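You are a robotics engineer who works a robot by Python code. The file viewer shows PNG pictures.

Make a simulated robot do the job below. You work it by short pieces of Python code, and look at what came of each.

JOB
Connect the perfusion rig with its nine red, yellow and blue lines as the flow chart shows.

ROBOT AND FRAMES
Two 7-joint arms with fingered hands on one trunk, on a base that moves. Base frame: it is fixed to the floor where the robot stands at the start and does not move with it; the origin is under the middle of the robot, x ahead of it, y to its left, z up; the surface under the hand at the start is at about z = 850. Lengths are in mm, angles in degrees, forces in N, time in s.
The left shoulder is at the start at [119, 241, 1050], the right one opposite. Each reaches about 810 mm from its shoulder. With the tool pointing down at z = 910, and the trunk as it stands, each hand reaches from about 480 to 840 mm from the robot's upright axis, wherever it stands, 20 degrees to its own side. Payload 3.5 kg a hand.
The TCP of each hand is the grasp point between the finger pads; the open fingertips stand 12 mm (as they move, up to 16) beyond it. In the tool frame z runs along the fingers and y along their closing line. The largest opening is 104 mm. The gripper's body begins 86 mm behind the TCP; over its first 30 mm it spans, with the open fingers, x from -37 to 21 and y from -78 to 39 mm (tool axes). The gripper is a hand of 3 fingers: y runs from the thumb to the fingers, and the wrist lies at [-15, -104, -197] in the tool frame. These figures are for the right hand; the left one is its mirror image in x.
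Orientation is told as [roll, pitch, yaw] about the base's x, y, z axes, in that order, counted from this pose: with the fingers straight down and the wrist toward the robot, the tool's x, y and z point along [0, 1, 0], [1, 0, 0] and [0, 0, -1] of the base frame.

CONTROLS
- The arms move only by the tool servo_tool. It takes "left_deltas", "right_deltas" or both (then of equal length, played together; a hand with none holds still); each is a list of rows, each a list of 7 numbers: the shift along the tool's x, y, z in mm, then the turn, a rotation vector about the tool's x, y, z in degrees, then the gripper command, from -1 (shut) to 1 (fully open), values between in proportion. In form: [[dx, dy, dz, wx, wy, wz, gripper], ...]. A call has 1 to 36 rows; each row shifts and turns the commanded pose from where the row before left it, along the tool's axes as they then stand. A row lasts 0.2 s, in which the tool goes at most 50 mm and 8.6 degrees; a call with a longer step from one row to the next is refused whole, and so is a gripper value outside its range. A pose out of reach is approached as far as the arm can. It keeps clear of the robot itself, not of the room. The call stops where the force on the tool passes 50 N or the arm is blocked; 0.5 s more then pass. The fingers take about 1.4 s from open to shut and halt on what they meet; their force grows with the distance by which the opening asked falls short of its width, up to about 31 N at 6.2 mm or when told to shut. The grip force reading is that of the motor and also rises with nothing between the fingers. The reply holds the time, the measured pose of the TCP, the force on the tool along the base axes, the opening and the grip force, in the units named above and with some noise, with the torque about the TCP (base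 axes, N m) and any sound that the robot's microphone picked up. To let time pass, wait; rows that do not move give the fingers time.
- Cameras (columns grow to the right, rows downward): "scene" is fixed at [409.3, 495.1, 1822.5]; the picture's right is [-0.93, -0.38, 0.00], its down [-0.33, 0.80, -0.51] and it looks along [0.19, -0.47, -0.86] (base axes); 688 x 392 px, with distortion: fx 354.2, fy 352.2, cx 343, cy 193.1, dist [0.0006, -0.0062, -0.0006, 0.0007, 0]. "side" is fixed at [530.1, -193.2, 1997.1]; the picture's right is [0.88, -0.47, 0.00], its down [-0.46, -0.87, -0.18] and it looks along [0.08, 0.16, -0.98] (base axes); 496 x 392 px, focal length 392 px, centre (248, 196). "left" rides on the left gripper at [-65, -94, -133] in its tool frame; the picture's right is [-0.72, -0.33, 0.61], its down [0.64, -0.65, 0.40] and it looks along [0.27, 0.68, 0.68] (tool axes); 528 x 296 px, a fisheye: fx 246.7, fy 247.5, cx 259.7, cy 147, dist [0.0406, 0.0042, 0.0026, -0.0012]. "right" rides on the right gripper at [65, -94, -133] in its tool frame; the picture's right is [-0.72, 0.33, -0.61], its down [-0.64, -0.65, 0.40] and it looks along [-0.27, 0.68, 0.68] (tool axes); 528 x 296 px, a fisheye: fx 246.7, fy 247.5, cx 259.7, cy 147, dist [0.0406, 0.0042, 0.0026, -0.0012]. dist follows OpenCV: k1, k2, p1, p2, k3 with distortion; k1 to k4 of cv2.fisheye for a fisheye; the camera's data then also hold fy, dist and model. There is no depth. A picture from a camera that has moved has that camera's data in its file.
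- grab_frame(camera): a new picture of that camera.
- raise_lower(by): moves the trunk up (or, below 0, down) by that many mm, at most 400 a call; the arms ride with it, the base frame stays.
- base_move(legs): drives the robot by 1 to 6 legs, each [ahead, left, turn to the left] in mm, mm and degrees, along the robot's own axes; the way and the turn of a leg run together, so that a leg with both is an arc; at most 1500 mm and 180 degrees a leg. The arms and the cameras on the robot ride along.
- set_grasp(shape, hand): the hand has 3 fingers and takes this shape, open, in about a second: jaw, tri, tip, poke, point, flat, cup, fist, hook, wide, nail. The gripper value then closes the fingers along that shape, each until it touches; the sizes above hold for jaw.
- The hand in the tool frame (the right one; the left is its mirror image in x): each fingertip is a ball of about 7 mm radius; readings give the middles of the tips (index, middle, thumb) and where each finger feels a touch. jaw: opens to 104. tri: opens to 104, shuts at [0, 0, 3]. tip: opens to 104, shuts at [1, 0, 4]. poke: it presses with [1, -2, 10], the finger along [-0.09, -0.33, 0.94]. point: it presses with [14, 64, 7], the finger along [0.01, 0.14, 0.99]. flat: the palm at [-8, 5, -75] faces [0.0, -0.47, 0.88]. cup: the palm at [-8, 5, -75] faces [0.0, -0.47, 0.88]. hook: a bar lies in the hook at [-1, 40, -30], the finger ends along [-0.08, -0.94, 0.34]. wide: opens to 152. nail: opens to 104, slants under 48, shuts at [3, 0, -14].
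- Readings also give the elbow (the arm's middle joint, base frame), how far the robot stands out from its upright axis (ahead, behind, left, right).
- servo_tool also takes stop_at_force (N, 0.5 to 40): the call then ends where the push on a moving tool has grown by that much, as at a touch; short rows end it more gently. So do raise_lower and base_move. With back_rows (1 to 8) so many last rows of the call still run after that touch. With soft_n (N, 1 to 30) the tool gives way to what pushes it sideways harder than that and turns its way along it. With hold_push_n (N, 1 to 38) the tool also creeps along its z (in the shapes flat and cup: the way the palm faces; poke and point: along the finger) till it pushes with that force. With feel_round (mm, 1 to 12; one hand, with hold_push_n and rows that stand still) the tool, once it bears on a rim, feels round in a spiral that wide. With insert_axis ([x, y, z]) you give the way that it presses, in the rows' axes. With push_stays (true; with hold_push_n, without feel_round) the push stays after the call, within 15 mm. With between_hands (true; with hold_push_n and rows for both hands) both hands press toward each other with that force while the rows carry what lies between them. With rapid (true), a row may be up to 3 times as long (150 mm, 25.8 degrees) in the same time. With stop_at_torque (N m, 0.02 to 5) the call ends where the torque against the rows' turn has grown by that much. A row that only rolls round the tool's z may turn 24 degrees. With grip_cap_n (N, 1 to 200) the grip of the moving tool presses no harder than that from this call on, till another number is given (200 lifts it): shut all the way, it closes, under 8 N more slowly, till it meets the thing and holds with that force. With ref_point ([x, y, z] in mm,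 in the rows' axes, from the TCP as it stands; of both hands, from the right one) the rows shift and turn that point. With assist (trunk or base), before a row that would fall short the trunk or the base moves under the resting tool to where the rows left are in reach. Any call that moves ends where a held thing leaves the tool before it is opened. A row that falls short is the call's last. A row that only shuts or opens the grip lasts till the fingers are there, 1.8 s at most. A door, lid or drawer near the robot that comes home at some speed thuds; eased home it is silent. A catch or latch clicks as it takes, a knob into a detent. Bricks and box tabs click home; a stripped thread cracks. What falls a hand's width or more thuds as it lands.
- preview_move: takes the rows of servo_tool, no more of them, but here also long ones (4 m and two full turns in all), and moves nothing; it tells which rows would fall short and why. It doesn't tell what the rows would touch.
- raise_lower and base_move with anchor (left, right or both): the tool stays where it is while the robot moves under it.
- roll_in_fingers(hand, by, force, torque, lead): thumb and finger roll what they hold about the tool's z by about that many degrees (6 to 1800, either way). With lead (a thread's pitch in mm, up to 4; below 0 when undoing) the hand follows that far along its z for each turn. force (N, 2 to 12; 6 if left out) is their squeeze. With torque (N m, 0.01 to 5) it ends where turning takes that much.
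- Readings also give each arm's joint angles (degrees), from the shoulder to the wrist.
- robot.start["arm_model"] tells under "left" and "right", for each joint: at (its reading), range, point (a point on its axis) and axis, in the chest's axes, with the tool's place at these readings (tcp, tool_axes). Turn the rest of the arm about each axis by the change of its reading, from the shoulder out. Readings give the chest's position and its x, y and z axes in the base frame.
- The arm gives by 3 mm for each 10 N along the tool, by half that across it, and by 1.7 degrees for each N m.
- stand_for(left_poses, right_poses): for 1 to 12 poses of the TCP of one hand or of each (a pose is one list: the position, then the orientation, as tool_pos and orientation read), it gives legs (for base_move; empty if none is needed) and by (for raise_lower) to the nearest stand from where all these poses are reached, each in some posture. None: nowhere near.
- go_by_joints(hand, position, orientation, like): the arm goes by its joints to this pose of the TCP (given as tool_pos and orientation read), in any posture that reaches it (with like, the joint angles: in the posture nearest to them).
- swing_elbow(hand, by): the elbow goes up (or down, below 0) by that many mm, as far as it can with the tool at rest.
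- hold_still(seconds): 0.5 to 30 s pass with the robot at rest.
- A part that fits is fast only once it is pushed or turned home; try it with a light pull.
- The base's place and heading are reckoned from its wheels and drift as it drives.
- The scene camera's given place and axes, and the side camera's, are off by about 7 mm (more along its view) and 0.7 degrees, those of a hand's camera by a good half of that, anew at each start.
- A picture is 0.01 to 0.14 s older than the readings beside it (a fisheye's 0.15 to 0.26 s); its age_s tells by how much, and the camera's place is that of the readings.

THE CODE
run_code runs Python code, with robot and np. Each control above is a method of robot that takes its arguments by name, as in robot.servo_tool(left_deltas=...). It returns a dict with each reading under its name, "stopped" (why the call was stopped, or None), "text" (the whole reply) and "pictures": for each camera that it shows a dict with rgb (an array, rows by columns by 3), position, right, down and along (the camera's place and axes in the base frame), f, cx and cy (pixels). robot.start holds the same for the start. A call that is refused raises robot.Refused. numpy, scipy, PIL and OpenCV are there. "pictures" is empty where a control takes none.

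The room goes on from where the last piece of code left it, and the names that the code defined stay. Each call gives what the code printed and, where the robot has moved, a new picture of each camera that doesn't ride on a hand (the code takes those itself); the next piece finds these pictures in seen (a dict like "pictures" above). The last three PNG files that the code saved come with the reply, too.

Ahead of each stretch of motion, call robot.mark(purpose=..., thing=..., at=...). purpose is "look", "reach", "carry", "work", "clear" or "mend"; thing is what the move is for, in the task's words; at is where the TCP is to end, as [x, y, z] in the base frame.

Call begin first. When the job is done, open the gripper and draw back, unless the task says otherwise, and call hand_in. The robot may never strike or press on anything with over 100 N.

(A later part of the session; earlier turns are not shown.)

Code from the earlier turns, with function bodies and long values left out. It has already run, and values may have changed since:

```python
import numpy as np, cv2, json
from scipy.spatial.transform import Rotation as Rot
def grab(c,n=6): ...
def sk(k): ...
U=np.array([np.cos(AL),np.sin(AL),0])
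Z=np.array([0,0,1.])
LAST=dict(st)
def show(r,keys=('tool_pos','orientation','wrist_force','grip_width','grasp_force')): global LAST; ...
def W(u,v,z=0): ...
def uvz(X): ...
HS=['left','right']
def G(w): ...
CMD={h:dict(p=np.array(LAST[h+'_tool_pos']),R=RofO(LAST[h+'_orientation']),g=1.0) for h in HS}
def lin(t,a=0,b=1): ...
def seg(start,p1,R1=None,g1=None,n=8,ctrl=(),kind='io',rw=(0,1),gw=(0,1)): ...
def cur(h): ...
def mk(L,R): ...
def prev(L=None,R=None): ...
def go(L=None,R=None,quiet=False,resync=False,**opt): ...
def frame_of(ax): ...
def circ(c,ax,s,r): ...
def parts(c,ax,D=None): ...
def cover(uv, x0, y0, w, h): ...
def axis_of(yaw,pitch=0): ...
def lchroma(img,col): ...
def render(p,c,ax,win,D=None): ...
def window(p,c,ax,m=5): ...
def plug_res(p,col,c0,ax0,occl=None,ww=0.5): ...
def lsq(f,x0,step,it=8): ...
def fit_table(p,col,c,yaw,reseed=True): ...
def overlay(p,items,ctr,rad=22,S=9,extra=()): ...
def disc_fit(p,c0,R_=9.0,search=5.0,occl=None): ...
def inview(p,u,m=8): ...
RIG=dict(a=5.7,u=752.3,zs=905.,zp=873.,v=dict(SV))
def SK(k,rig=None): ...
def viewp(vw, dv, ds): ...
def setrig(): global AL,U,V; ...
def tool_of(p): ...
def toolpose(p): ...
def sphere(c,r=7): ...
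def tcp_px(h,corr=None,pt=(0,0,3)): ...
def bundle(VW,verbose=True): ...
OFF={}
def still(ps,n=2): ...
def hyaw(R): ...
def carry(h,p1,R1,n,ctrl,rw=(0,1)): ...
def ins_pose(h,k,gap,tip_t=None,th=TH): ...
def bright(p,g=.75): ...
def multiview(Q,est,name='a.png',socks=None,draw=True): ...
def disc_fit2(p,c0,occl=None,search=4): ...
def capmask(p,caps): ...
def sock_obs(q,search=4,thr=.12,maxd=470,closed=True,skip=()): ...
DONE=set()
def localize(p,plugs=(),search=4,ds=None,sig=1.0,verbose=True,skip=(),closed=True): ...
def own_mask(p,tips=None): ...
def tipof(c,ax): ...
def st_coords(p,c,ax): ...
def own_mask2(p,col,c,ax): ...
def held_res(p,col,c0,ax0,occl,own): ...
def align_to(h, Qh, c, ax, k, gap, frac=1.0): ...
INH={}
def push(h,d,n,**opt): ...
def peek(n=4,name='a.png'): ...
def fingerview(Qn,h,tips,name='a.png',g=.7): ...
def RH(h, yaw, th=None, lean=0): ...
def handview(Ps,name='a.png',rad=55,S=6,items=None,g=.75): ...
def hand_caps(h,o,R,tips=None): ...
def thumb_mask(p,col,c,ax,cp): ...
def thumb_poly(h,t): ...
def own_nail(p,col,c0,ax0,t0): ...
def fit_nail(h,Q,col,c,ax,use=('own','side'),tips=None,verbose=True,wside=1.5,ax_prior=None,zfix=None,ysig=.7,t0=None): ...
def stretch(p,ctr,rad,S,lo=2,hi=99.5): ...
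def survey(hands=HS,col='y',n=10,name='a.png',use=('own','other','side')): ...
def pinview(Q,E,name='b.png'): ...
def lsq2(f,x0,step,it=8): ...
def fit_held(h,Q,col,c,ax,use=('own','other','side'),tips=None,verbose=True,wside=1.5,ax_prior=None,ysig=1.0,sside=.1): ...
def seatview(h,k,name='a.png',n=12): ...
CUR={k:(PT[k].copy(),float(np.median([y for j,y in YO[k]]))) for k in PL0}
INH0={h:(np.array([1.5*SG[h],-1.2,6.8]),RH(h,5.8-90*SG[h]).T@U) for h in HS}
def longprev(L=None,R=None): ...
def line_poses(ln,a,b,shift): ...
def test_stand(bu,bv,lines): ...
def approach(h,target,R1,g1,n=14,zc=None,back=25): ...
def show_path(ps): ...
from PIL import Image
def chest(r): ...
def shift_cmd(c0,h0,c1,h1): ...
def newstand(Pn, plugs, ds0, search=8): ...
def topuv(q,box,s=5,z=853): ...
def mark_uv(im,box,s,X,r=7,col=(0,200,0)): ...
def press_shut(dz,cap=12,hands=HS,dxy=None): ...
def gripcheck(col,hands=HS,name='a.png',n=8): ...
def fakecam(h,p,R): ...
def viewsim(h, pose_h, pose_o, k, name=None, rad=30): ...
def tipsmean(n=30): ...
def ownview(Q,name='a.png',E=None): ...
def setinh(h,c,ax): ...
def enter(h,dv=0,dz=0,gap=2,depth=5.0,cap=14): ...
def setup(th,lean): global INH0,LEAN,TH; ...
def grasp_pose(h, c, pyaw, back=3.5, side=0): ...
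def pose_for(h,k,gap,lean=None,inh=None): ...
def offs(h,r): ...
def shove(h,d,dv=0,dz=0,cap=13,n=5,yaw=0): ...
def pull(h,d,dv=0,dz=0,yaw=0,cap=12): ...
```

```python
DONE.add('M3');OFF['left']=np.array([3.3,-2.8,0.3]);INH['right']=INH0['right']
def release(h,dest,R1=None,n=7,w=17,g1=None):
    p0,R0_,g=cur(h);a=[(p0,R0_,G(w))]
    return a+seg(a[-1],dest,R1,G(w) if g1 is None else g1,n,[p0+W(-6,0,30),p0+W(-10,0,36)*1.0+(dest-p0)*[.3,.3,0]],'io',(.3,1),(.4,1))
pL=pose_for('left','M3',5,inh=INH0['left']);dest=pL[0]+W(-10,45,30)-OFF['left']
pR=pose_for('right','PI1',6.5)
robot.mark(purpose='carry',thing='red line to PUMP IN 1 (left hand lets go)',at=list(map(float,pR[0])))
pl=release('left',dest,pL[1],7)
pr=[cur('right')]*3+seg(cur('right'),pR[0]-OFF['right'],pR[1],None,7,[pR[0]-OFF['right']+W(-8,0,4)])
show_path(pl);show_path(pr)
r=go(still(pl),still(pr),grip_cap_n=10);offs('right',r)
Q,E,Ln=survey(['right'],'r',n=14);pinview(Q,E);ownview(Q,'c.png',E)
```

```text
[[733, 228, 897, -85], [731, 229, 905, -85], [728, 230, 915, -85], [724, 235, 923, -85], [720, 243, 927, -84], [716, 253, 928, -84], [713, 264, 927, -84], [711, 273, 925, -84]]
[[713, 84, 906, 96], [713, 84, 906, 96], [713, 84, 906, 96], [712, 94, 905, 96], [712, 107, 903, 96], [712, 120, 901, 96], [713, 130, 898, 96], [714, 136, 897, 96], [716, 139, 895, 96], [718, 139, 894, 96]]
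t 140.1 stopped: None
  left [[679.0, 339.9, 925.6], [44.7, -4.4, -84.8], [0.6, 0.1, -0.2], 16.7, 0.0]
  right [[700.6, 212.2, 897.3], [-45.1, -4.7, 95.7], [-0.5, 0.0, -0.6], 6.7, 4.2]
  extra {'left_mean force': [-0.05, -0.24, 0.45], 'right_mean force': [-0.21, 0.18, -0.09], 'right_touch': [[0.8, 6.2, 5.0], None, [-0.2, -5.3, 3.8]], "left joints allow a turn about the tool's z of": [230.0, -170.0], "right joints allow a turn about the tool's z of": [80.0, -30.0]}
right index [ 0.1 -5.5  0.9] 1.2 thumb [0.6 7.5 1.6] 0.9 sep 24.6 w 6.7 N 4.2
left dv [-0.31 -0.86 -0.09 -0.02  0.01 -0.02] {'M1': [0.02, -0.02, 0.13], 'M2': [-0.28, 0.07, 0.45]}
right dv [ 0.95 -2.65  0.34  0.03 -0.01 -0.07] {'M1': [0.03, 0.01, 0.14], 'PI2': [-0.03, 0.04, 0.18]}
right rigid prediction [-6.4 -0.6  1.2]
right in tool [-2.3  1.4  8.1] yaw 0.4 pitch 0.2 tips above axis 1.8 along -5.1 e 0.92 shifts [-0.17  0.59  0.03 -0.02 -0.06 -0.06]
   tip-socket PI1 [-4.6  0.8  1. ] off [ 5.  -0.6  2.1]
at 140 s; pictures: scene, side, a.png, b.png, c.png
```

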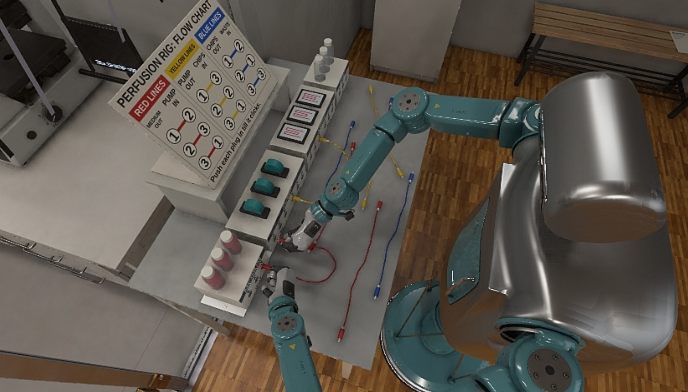

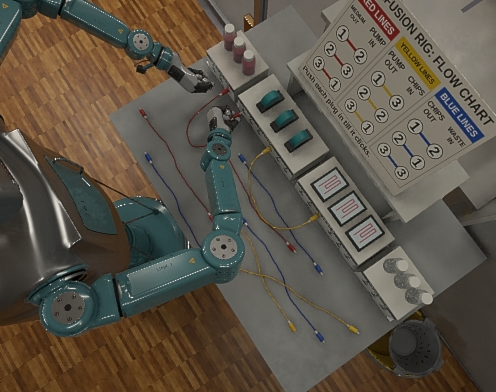

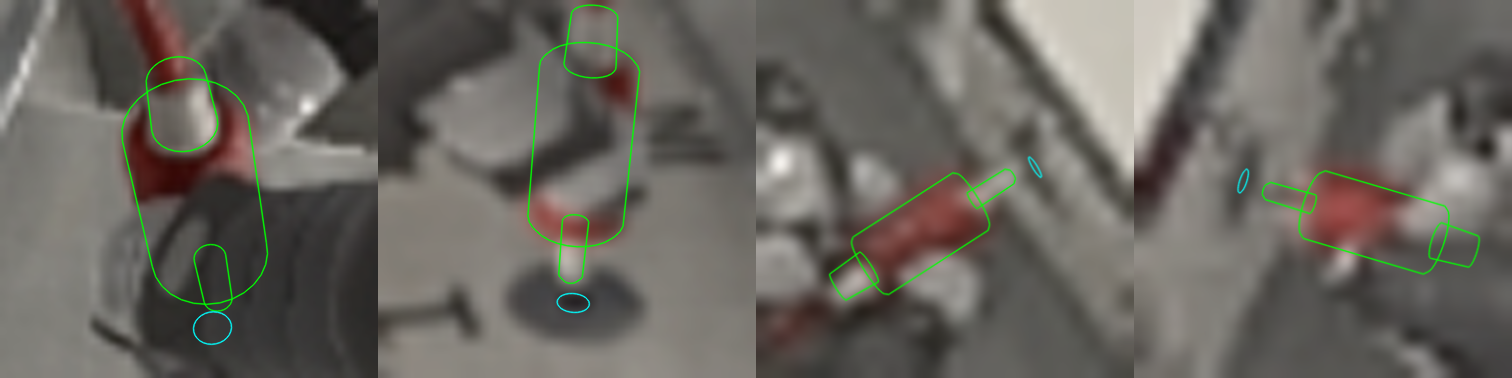

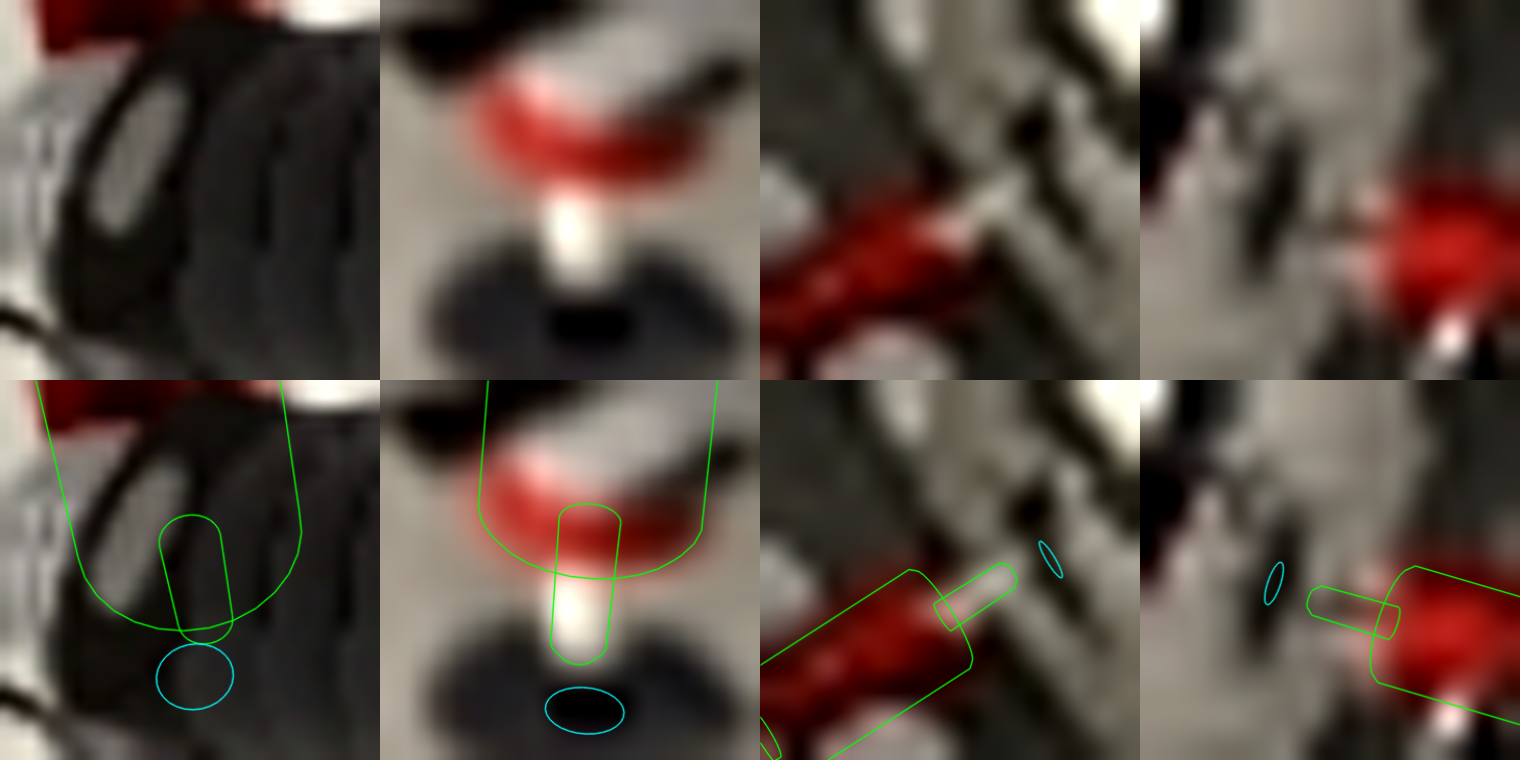

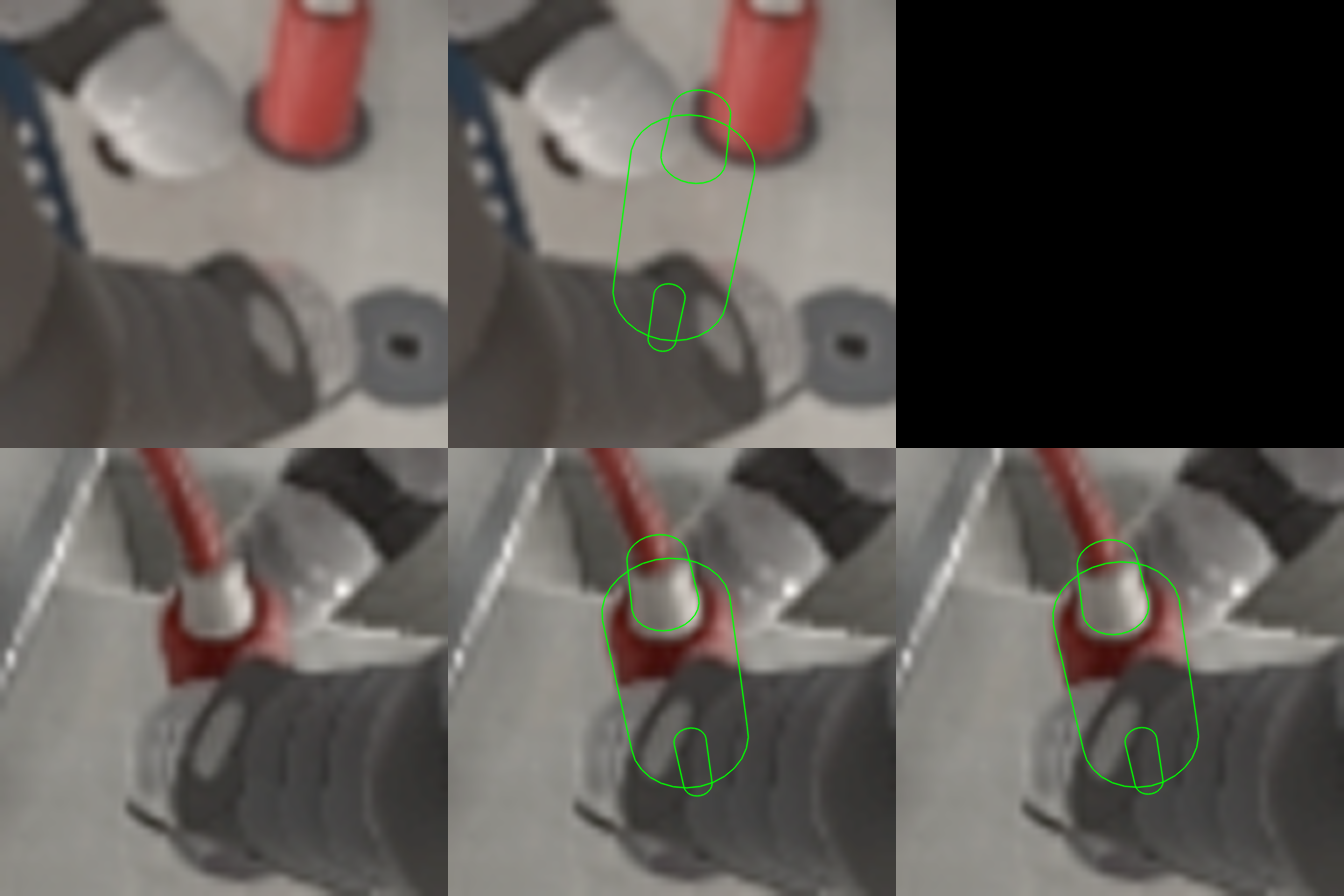

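```python
def enter(h,dv=0,dz=0,gap=2,depth=4.6,cap=12,stop=4.5,dR=None):
    p0,R0_,g=cur(h);R1=R0_ if dR is None else dR@R0_;d1=max(.7,gap-2.5);n1=1 if max(d1,abs(dv),abs(dz))<2.2 and dR is None else 2
    a=seg(cur(h),p0+W(d1,dv,dz),R1,None,n1,kind='lin');n=int(np.ceil((gap+depth-d1)/1.5))
    ps=a+seg(a[-1],p0+W(gap+depth,dv,dz),n=n,kind='lin');pr=np.array(LAST[h+'_tool_pos'])
    r=go(still(ps) if h=='left' else None,still(ps) if h=='right' else None,quiet=True,stop_at_force=stop,grip_cap_n=cap)
    print('t',r['t'],r['stopped']);print(h,'moved',uvz(np.array(r[h+'_tool_pos'])-pr).round(1),'F',uvz(r.get(h+'_mean force',r[h+'_wrist_force'])).round(1),r[h+'_fingertips'],r.get('heard'));offs(h,r)
    return r
setinh('right',*E['right'])
robot.mark(purpose='work',thing='red plug into PUMP IN 1',at=list(map(float,CMD['right']['p']+U*14)))
r=enter('right',-.8,-.9,4.6)
Q,E,Ln=survey(['right'],'r',n=12);pinview(Q,E)
```

```text
t 142.2 None
right moved [ 8.1  0.2 -2.4] F [-1.9 -0.5  0. ] [[2.3, 10.0, 3.6], [-9.1, -1.5, -57.8], [-0.8, -12.8, 2.2]] None
right index [ 0.9 -4.4  1.3] 1.9 thumb [1.7 5.3 1.7] 2.0 sep 23.1 w 6.5 N 11.8
left dv [-2.11 -1.61 -0.1  -0.03  0.02 -0.09] {'M1': [0.02, 0.0, 0.12], 'M2': [-0.23, -0.19, 0.46], 'PI1': [-0.07, -0.17, 0.33]}
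right dv [ 0.42 -0.37 -0.79  0.04  0.02 -0.05] {'M1': [0.03, 0.02, 0.14], 'PI2': [-0.05, -0.02, 0.19]}
right rigid prediction [ 3.1  0.2 -0.5]
right in tool [-1.3  0.9  8. ] yaw 1.0 pitch 4.6 tips above axis 2.4 along -4.9 e 0.9 shifts [ 0.42  1.09  0.01  0.04 -0.31 -0.05]
   tip-socket PI1 [ 2.2 -0.   0.5] off [ 3.5 -0.5  1.5]
at 142 s; pictures: scene, side, a.png, b.png
```

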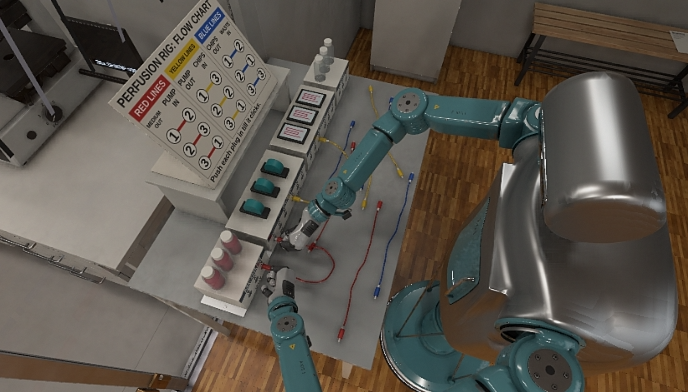

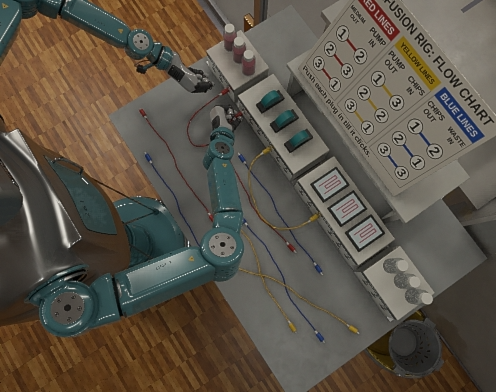

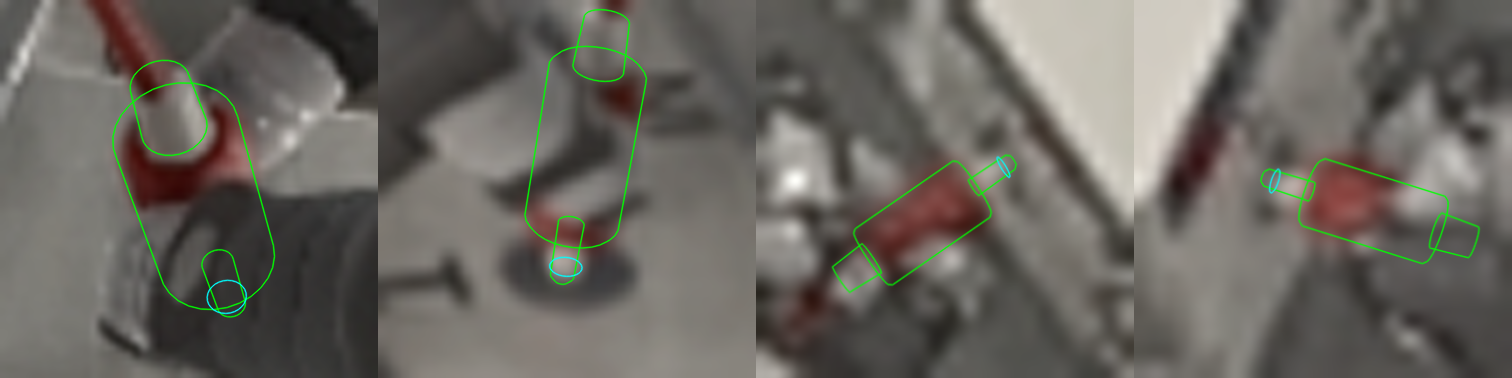

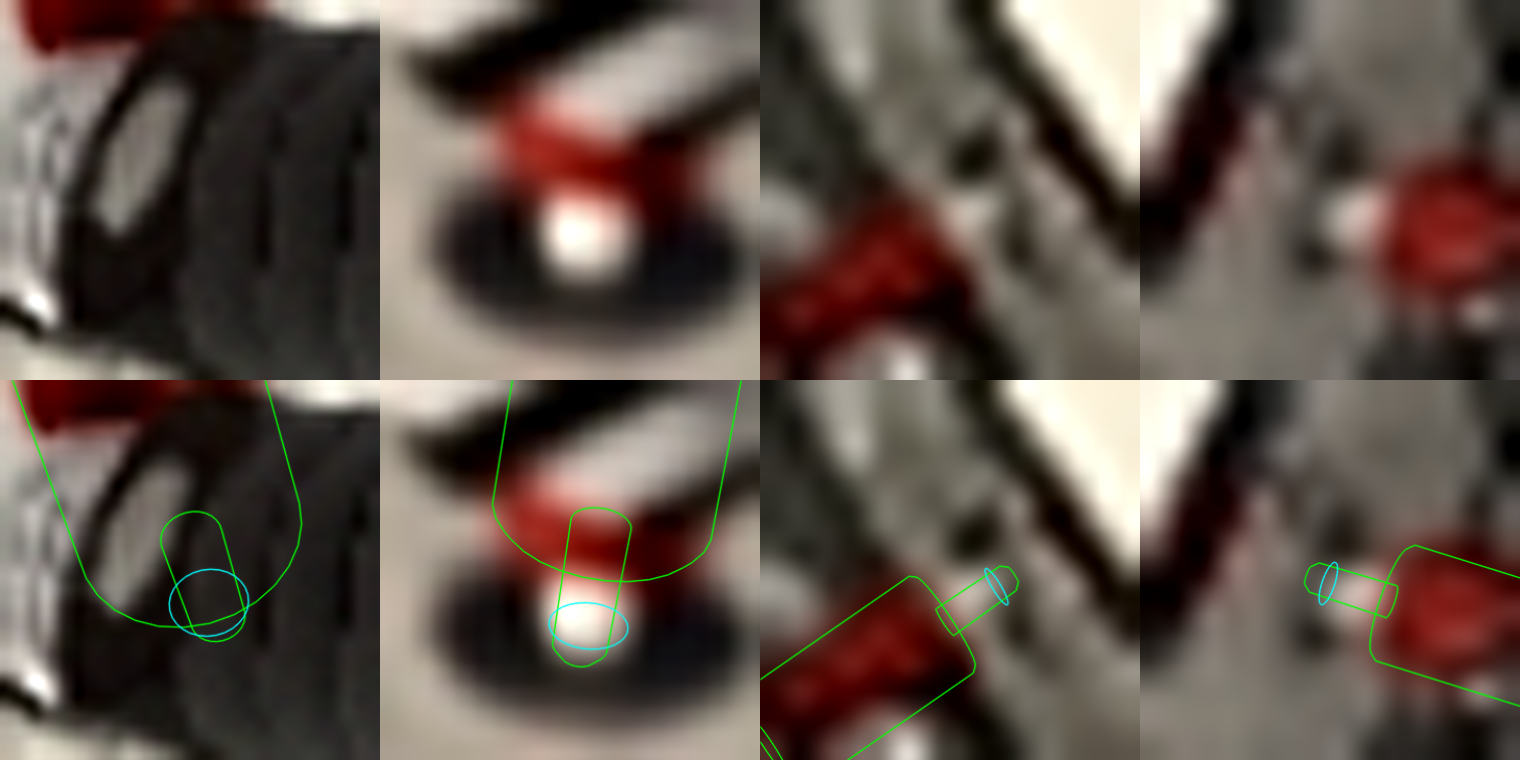

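```python
r=shove('right',15.5,-1.8,1.6,14,n=5,yaw=4)
Qn=seatview('right','PI1')
```

```text
t 143.8 None HEARD snap
right moved [9.6 0.4 3.7] F [-12.7  -0.3   1.8] [[0.9, 8.9, 4.2], [-9.1, -1.5, -57.8], [1.5, -11.1, 2.7]]
right index [ 1.1 -3.7  0.1] 1.2 thumb [1.1 4.1 3. ] 2.5 sep 20.1 w 6.6 N 13.8
left dv [-0.3  -0.96  0.02 -0.02  0.   -0.03] {'M1': [0.01, -0.01, 0.13], 'M2': [-0.24, 0.03, 0.48]}
right dv [ 1.48 -2.79  0.23 -0.03 -0.02 -0.06] {'M1': [-0.02, 0.0, 0.16], 'PI2': [0.01, 0.06, 0.2]}
at 144 s; pictures: scene, side, a.png
```

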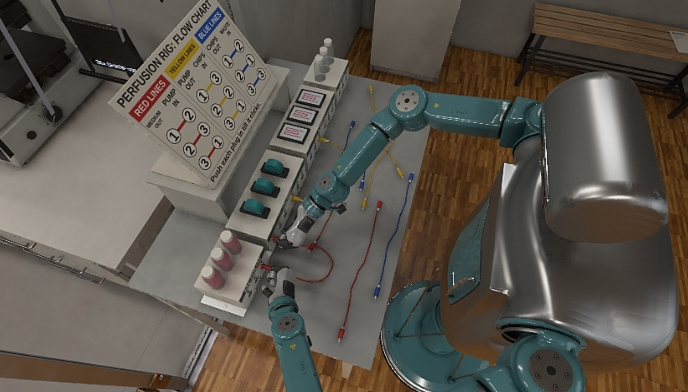

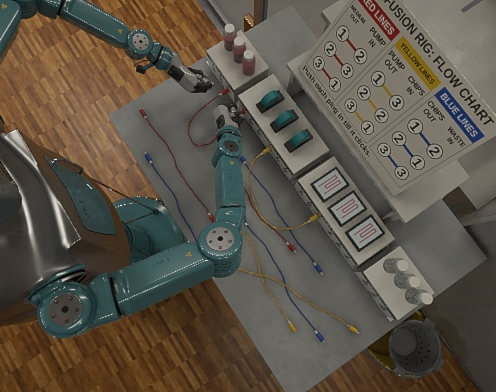

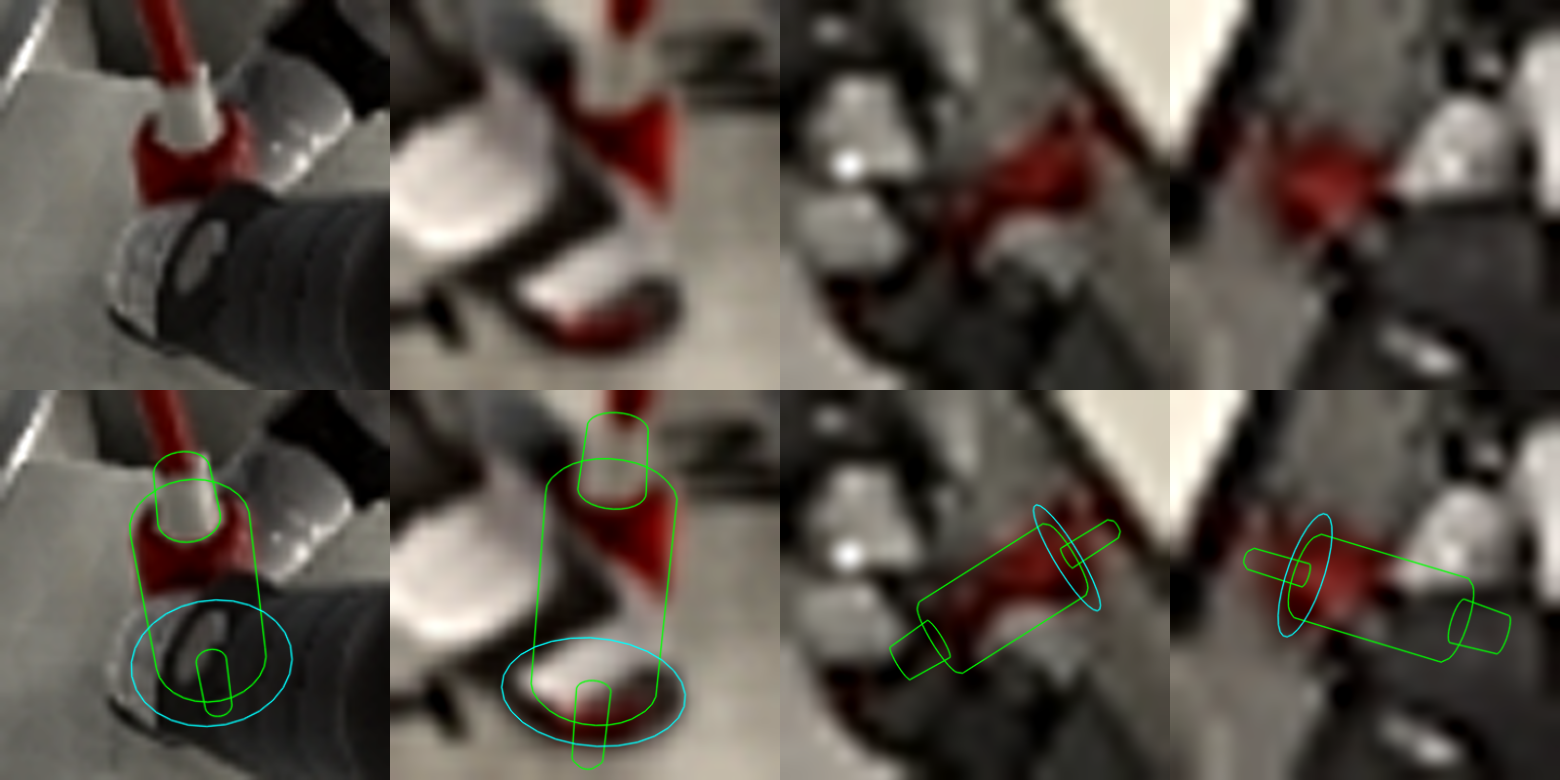

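```python
robot.mark(purpose='work',thing='light pull on the red plug in PUMP IN 1',at=list(map(float,CMD['right']['p']-U*11)))
r,F=pull('right',11.5,.5,-.3,yaw=-3)
Qn=seatview('right','PI1','b.png')
box=(400,770,-420,380)
Image.fromarray(np.vstack([topuv(Qn[c],box,1.8,856) for c in ('side','scene')])).save('a.png')
```

```text
t 145.5 None HEARD None
right moved [-3.9 -2.2 -1. ] F [ 1.9  1.5 -0.2]
right index [-0.1 -4.9  2.2] 1.9 thumb [3.5 4.8 1.7] 3.3 sep 22.1 w 6.6 N 10.6
left dv [-0.5  -1.43 -0.31 -0.02  0.02 -0.04] {'M1': [0.01, -0.02, 0.13], 'M2': [-0.17, 0.03, 0.48]}
right dv [ 1.17 -2.85 -0.54  0.07  0.01 -0.11] {'M1': [0.06, 0.03, 0.15], 'PI2': [-0.08, 0.02, 0.19]}
at 145 s; pictures: scene, side, b.png, a.png
```

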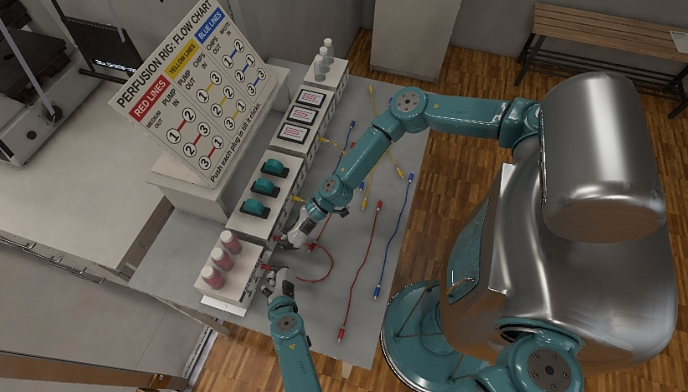

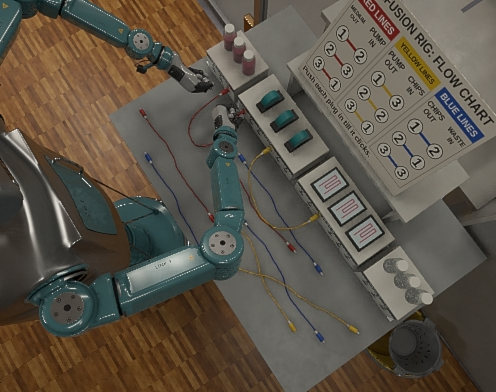

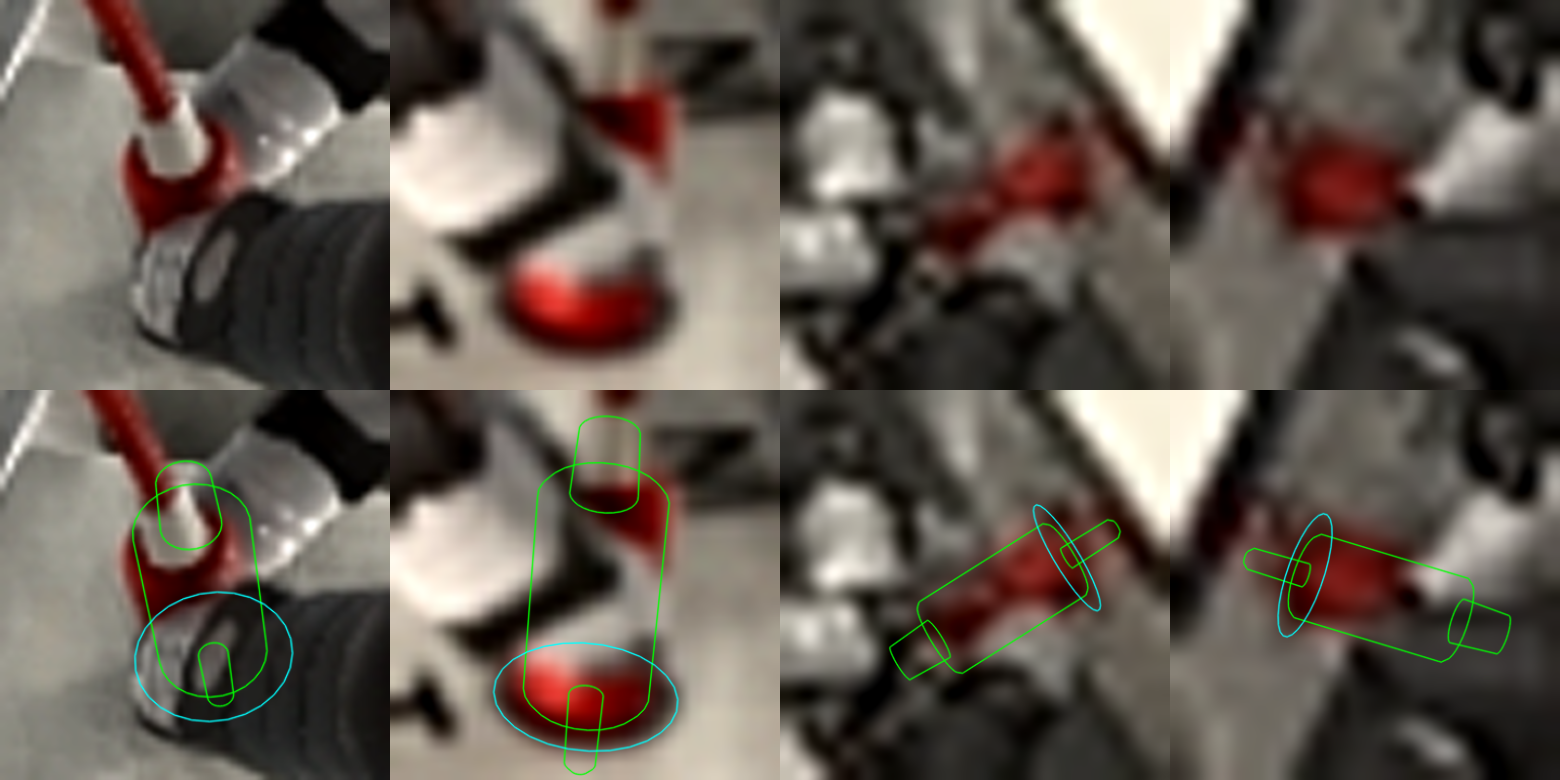

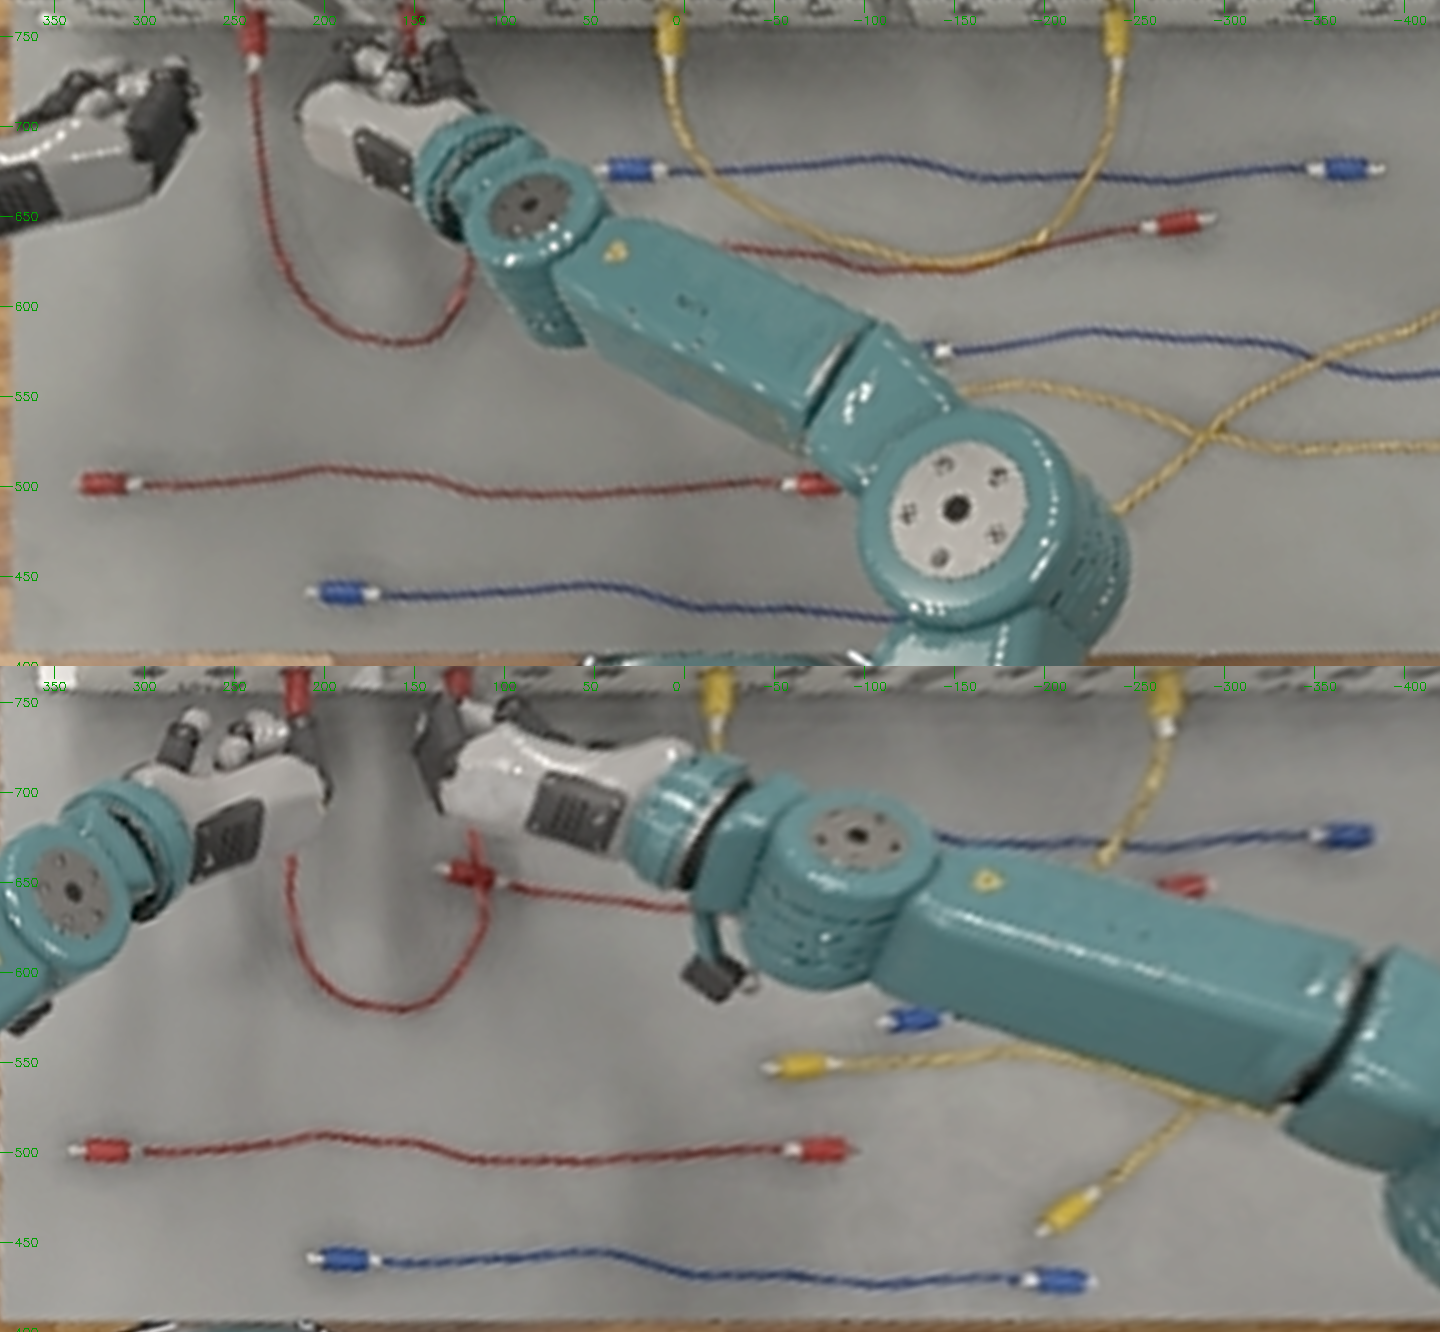

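```python
DONE.add('PI1')
def refit(k,qs,verbose=True):
    out=[]
    for q,c0 in qs:
        f=fit_table(q,k[0].lower(),c0 if c0 is not None else CUR[k][0],CUR[k][1],reseed=False);out.append(f)
        if verbose: print(k,q['name'],uvz(f[0]).round(1),round(f[1],1),round(f[2],2))
    return out
f=refit('R1R',[(Qn['side'],W(646,-275,RIG['zp']))])[0];CUR['R1R']=f[:2]
f=refit('R1L',[(Qn['scene'],W(655,118,RIG['zp']))])[0];CUR['R1L']=(W(655,118,RIG['zp']),86.)
for k in ['R3L','R3R','B3L','B3R','B1L','B1R','Y2L','Y3L']: refit(k,[(Qn['scene'],None)])
OFF['right']=np.array([3.8,0.5,1.0]);OFFP={'left':np.array([3.6,-1.3,.4]),'right':np.array([1.8,2.8,.7])}
def travel(h,dest,R1,g1,n,zc=935,start=None,w=15,rel=True,rw=(.15,.95),back=25):
    # let go of a seated plug (if rel), rise, and sweep to dest, coming down from above
    p0,R0_,g=start or cur(h);a=[(p0,R0_,G(w))] if rel else [];s=a[-1] if a else (p0,R0_,g)
    c1=p0-U*8;c1[2]=zc+8;c2=p0*.8+dest*.2-U*back;c2[2]=zc+8;c3=dest.copy();c3[2]=zc
    return a+seg(s,dest,R1,g1,n,[c1,c2,c3] if rel else [c2,c3],'io',rw,(.25,.7))
g=grasp_pose('right',*CUR['R1R']);pr=travel('right',g[0]+Z*16-OFFP['right'],g[1],G(17),18)
show_path(pr);_=prev(None,still(pr))
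g2=(g[0]+axis_of(CUR['R1R'][1])*42,g[1],-1)
gl=grasp_pose('left',W(652,77,RIG['zp']),87.)
longprev([cur('left'),cur('left'),(gl[0]+Z*70,gl[1],0),(gl[0]-Z*3,gl[1],0)],[(g[0]+Z*60,g[1],0),(g[0]-Z*3,g[1],0),g2,g2])
```

```text
R1R side [ 646.1 -273.9  856.6] -74.8 0.83
R1L scene [654.  118.2 856.6] 79.6 1.96
R3L scene [501.  321.3 856.6] 95.1 0.94
R3R scene [501.4 -75.9 856.6] -84.9 0.98
B3L scene [440.5 188.6 856.6] 94.1 0.87
B3R scene [ 428.8 -206.7  856.6] -86.2 0.85
B1L scene [678.   21.9 856.6] 92.3 1.49
B1R scene [ 675.9 -367.3  856.6] -84.6 0.57
Y2L scene [548.1 -64.2 856.6] 99.5 1.06
Y3L scene [ 466.7 -212.5  856.6] 135.1 1.12
[[731, 137, 895, 97], [730, 136, 901, 97], [728, 134, 907, 97], [725, 129, 914, 97], [721, 120, 920, 95], [716, 106, 925, 89], [710, 84, 930, 82], [702, 56, 933, 76], [694, 20, 934, 68], [686, -21, 934, 61], [677, -66, 932, 54], [669, -112, 928, 47], [661, -156, 922, 40], [655, -194, 916, 33], [650, -225, 908, 27], [647, -248, 900, 22], [645, -262, 891, 17], [644, -269, 883, 15], [643, -271, 876, 15]]
right_deltas 21 max step 46.8 7.3
every row is in reach
right fingertips at the last pose, as now bent (base frame): [[678.0, -202.0, 873.0], [653.0, -171.0, 923.0], [658.0, -210.0, 875.0]]
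['every row is in reach']
at 145 s; pictures: scene, side
```

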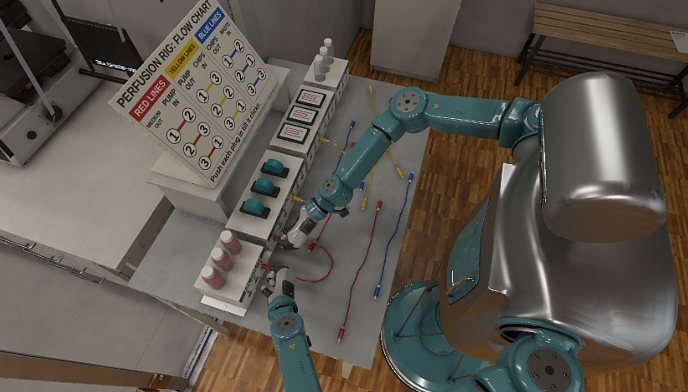

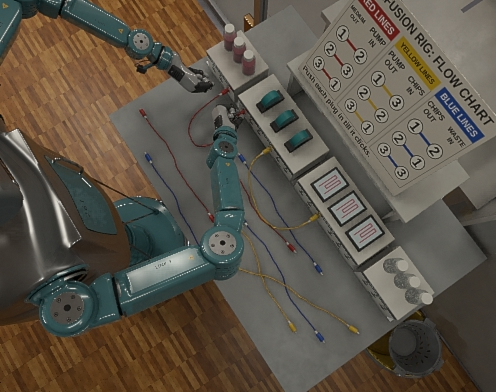

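```python
robot.mark(purpose='reach',thing='red line for MEDIUM OUT 2 to PUMP IN 3',at=list(map(float,g[0])))
r=go(None,still(pr))
def hover_fit(keys,n=10,name='a.png',blend=True):
    global Q
    Q={h:localize(grab(h,n))['q'] for h in keys};it={}
    for h,k in keys.items():
        o,R=toolpose(Q[h]);OFF[h]=o-CMD[h]['p']
        c,yaw,e=fit_table(Q[h],k[0].lower(),*CUR[k],reseed=False)
        print(h,k,'moved',uvz(c-CUR[k][0]).round(1),'yaw',round(yaw,1),'was',round(CUR[k][1],1),'e',round(e,2),'off',OFF[h].round(1));it[h]=[(c,axis_of(yaw))];FIT[k]=(c,yaw)
    handview(Q,name,rad=65,S=5,items=it)
FIT={}
hover_fit({'right':'R1R'})
Qs=grab('side',6);Image.fromarray(topuv(Qs,(400,770,-420,380),1.8,856)).save('b.png')
```

```text
t 150.6 stopped: None
  left [[680.6, 339.1, 924.2], [44.7, -4.4, -84.7], [0.1, -1.0, 0.7], 16.7, 0.0]
  right [[668.5, -203.1, 875.7], [-44.5, -4.4, 15.4], [0.9, -0.3, 0.8], 17.9, 0.0]
  extra {'left_mean force': [-0.04, 0.03, 0.41], 'right_mean force': [0.43, -0.13, -0.33], "right joints allow a turn about the tool's z of": [160.0, -220.0]}
right dv [-0.23  0.5  -0.36  0.    0.02 -0.  ] {'CI1': [-0.03, 0.02, 0.18], 'CI2': [0.03, -0.05, 0.18], 'W2': [-0.03, 0.04, 0.12], 'W3': [0.02, -0.02, 0.12]}
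right R1R moved [-1.7  0.9  0. ] yaw -74.9 was -74.8 e 2.05 off [ 0.7  2.1 -0.8]
at 151 s; pictures: scene, side, a.png, b.png
```

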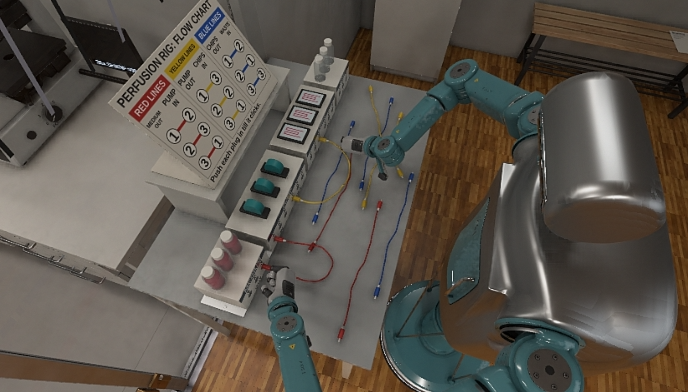

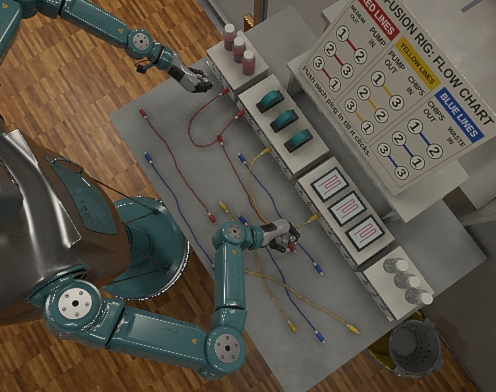

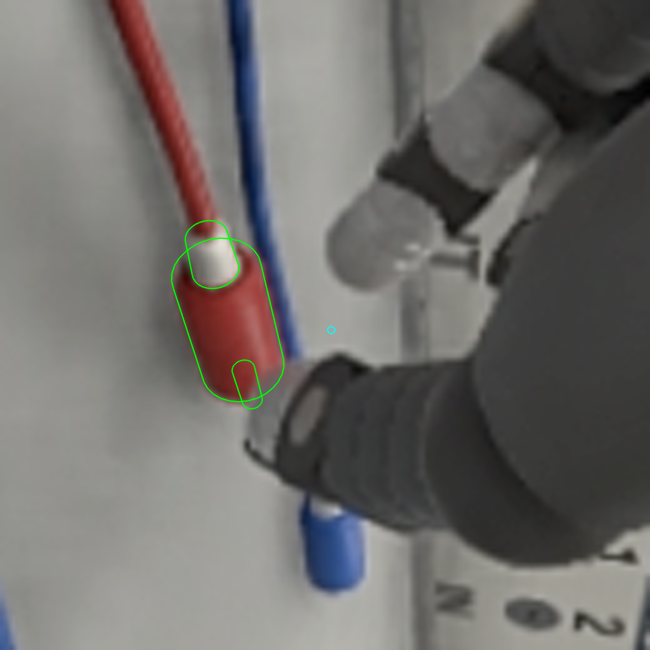

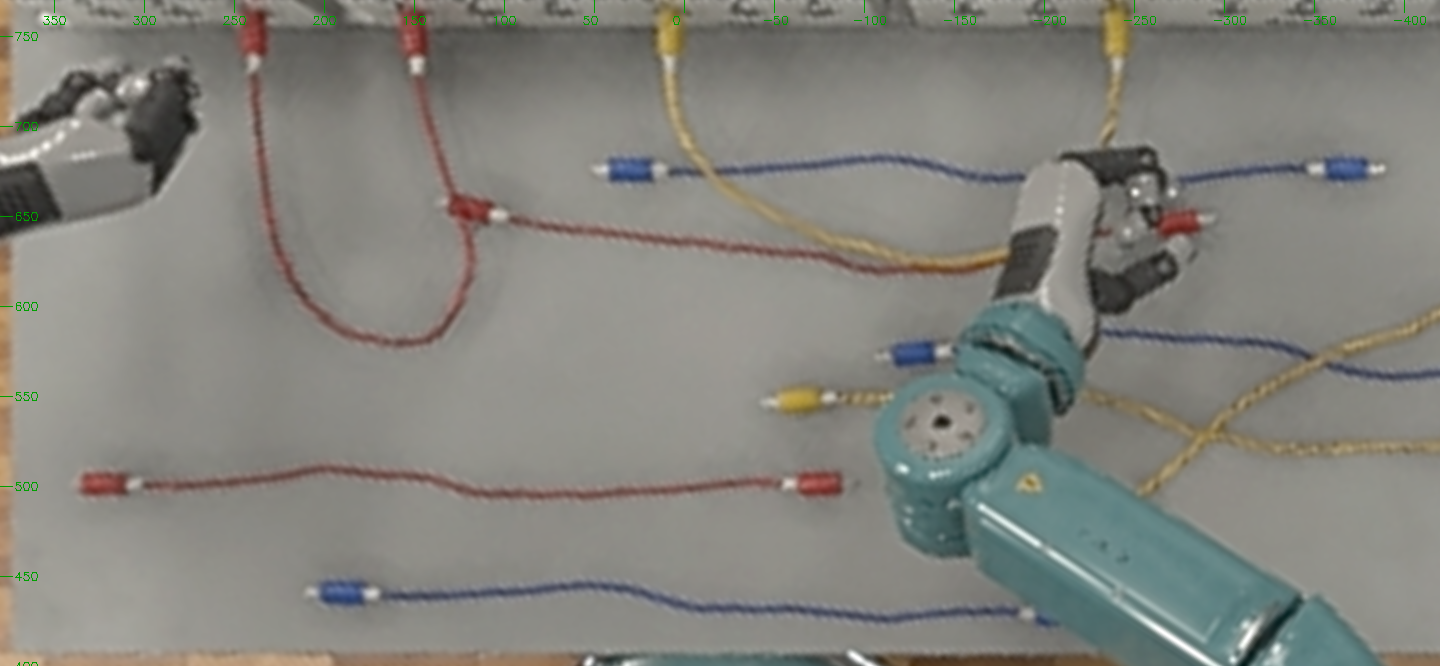

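```python
def grip(keys,w=17,Ft=5.0,cap=12,n=4,back=3.5,dz0=3.0,side=0):
    ps={};gp={}
    for h,k in keys.items():
        gp[h]=grasp_pose(h,*CUR[k],back=back,side=side);t=gp[h][0]-OFF[h]-Z*dz0
        ps[h]=still(seg(cur(h),t,gp[h][1],G(w) if abs(G(w)-CMD[h]['g'])>.05 else None,n,[t+Z*7],gw=(0,.5)),2)
    r=go(ps.get('left'),ps.get('right'),quiet=True)
    if r['stopped']: show(r);return r
    for h in keys:
        Fz=r.get(h+'_mean force',r[h+'_wrist_force'])[2];t=r.get(h+'_touch');print(h,'press',Fz,t)
        p,R,g=cur(h);p=p-Z*np.clip((Ft-Fz)/1.8,-1.5,2.5)
        ps[h]=[(p,R,g)]+[(p,R,-1.0)]*3
    if any(t_[0] is not None and t_[2] is None for t_ in [r.get(h+'_touch') or [None]*3 for h in keys]): print('index only touches: check');return r
    r=go(ps.get('left'),ps.get('right'),quiet=True,grip_cap_n=cap);print('t',r['t'],r['stopped'])
    for h in keys: print(h,'F',r.get(h+'_mean force',r[h+'_wrist_force']),r[h+'_fingertips']);offs(h,r)
    return r
CUR['R1R']=((FIT['R1R'][0]+CUR['R1R'][0])/2,-74.9);OFF['right'][2]=0.1
r=grip({'right':'R1R'})
Q={k:localize(grab(k,10),verbose=False)['q'] for k in HS};ownview(Q);print(uvz(toolpose(Q['right'])[0]).round(1))
```

```text
right press 6.82 [None, None, [0.2, -19.1, 11.9]]
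t 154.1 None
right F [0.16, -0.17, 5.1] [[0.9, 8.3, 4.6], [-8.7, -3.1, -54.0], [-1.7, -11.9, 2.5]]
right index [ 0.  -0.7  1.8] 1.3 thumb [1.4 3.5 1.5] 1.8 sep 20.5 w 6.9 N 11.9
[ 645.4 -267.6  860. ]
at 154 s; pictures: scene, side, a.png
```

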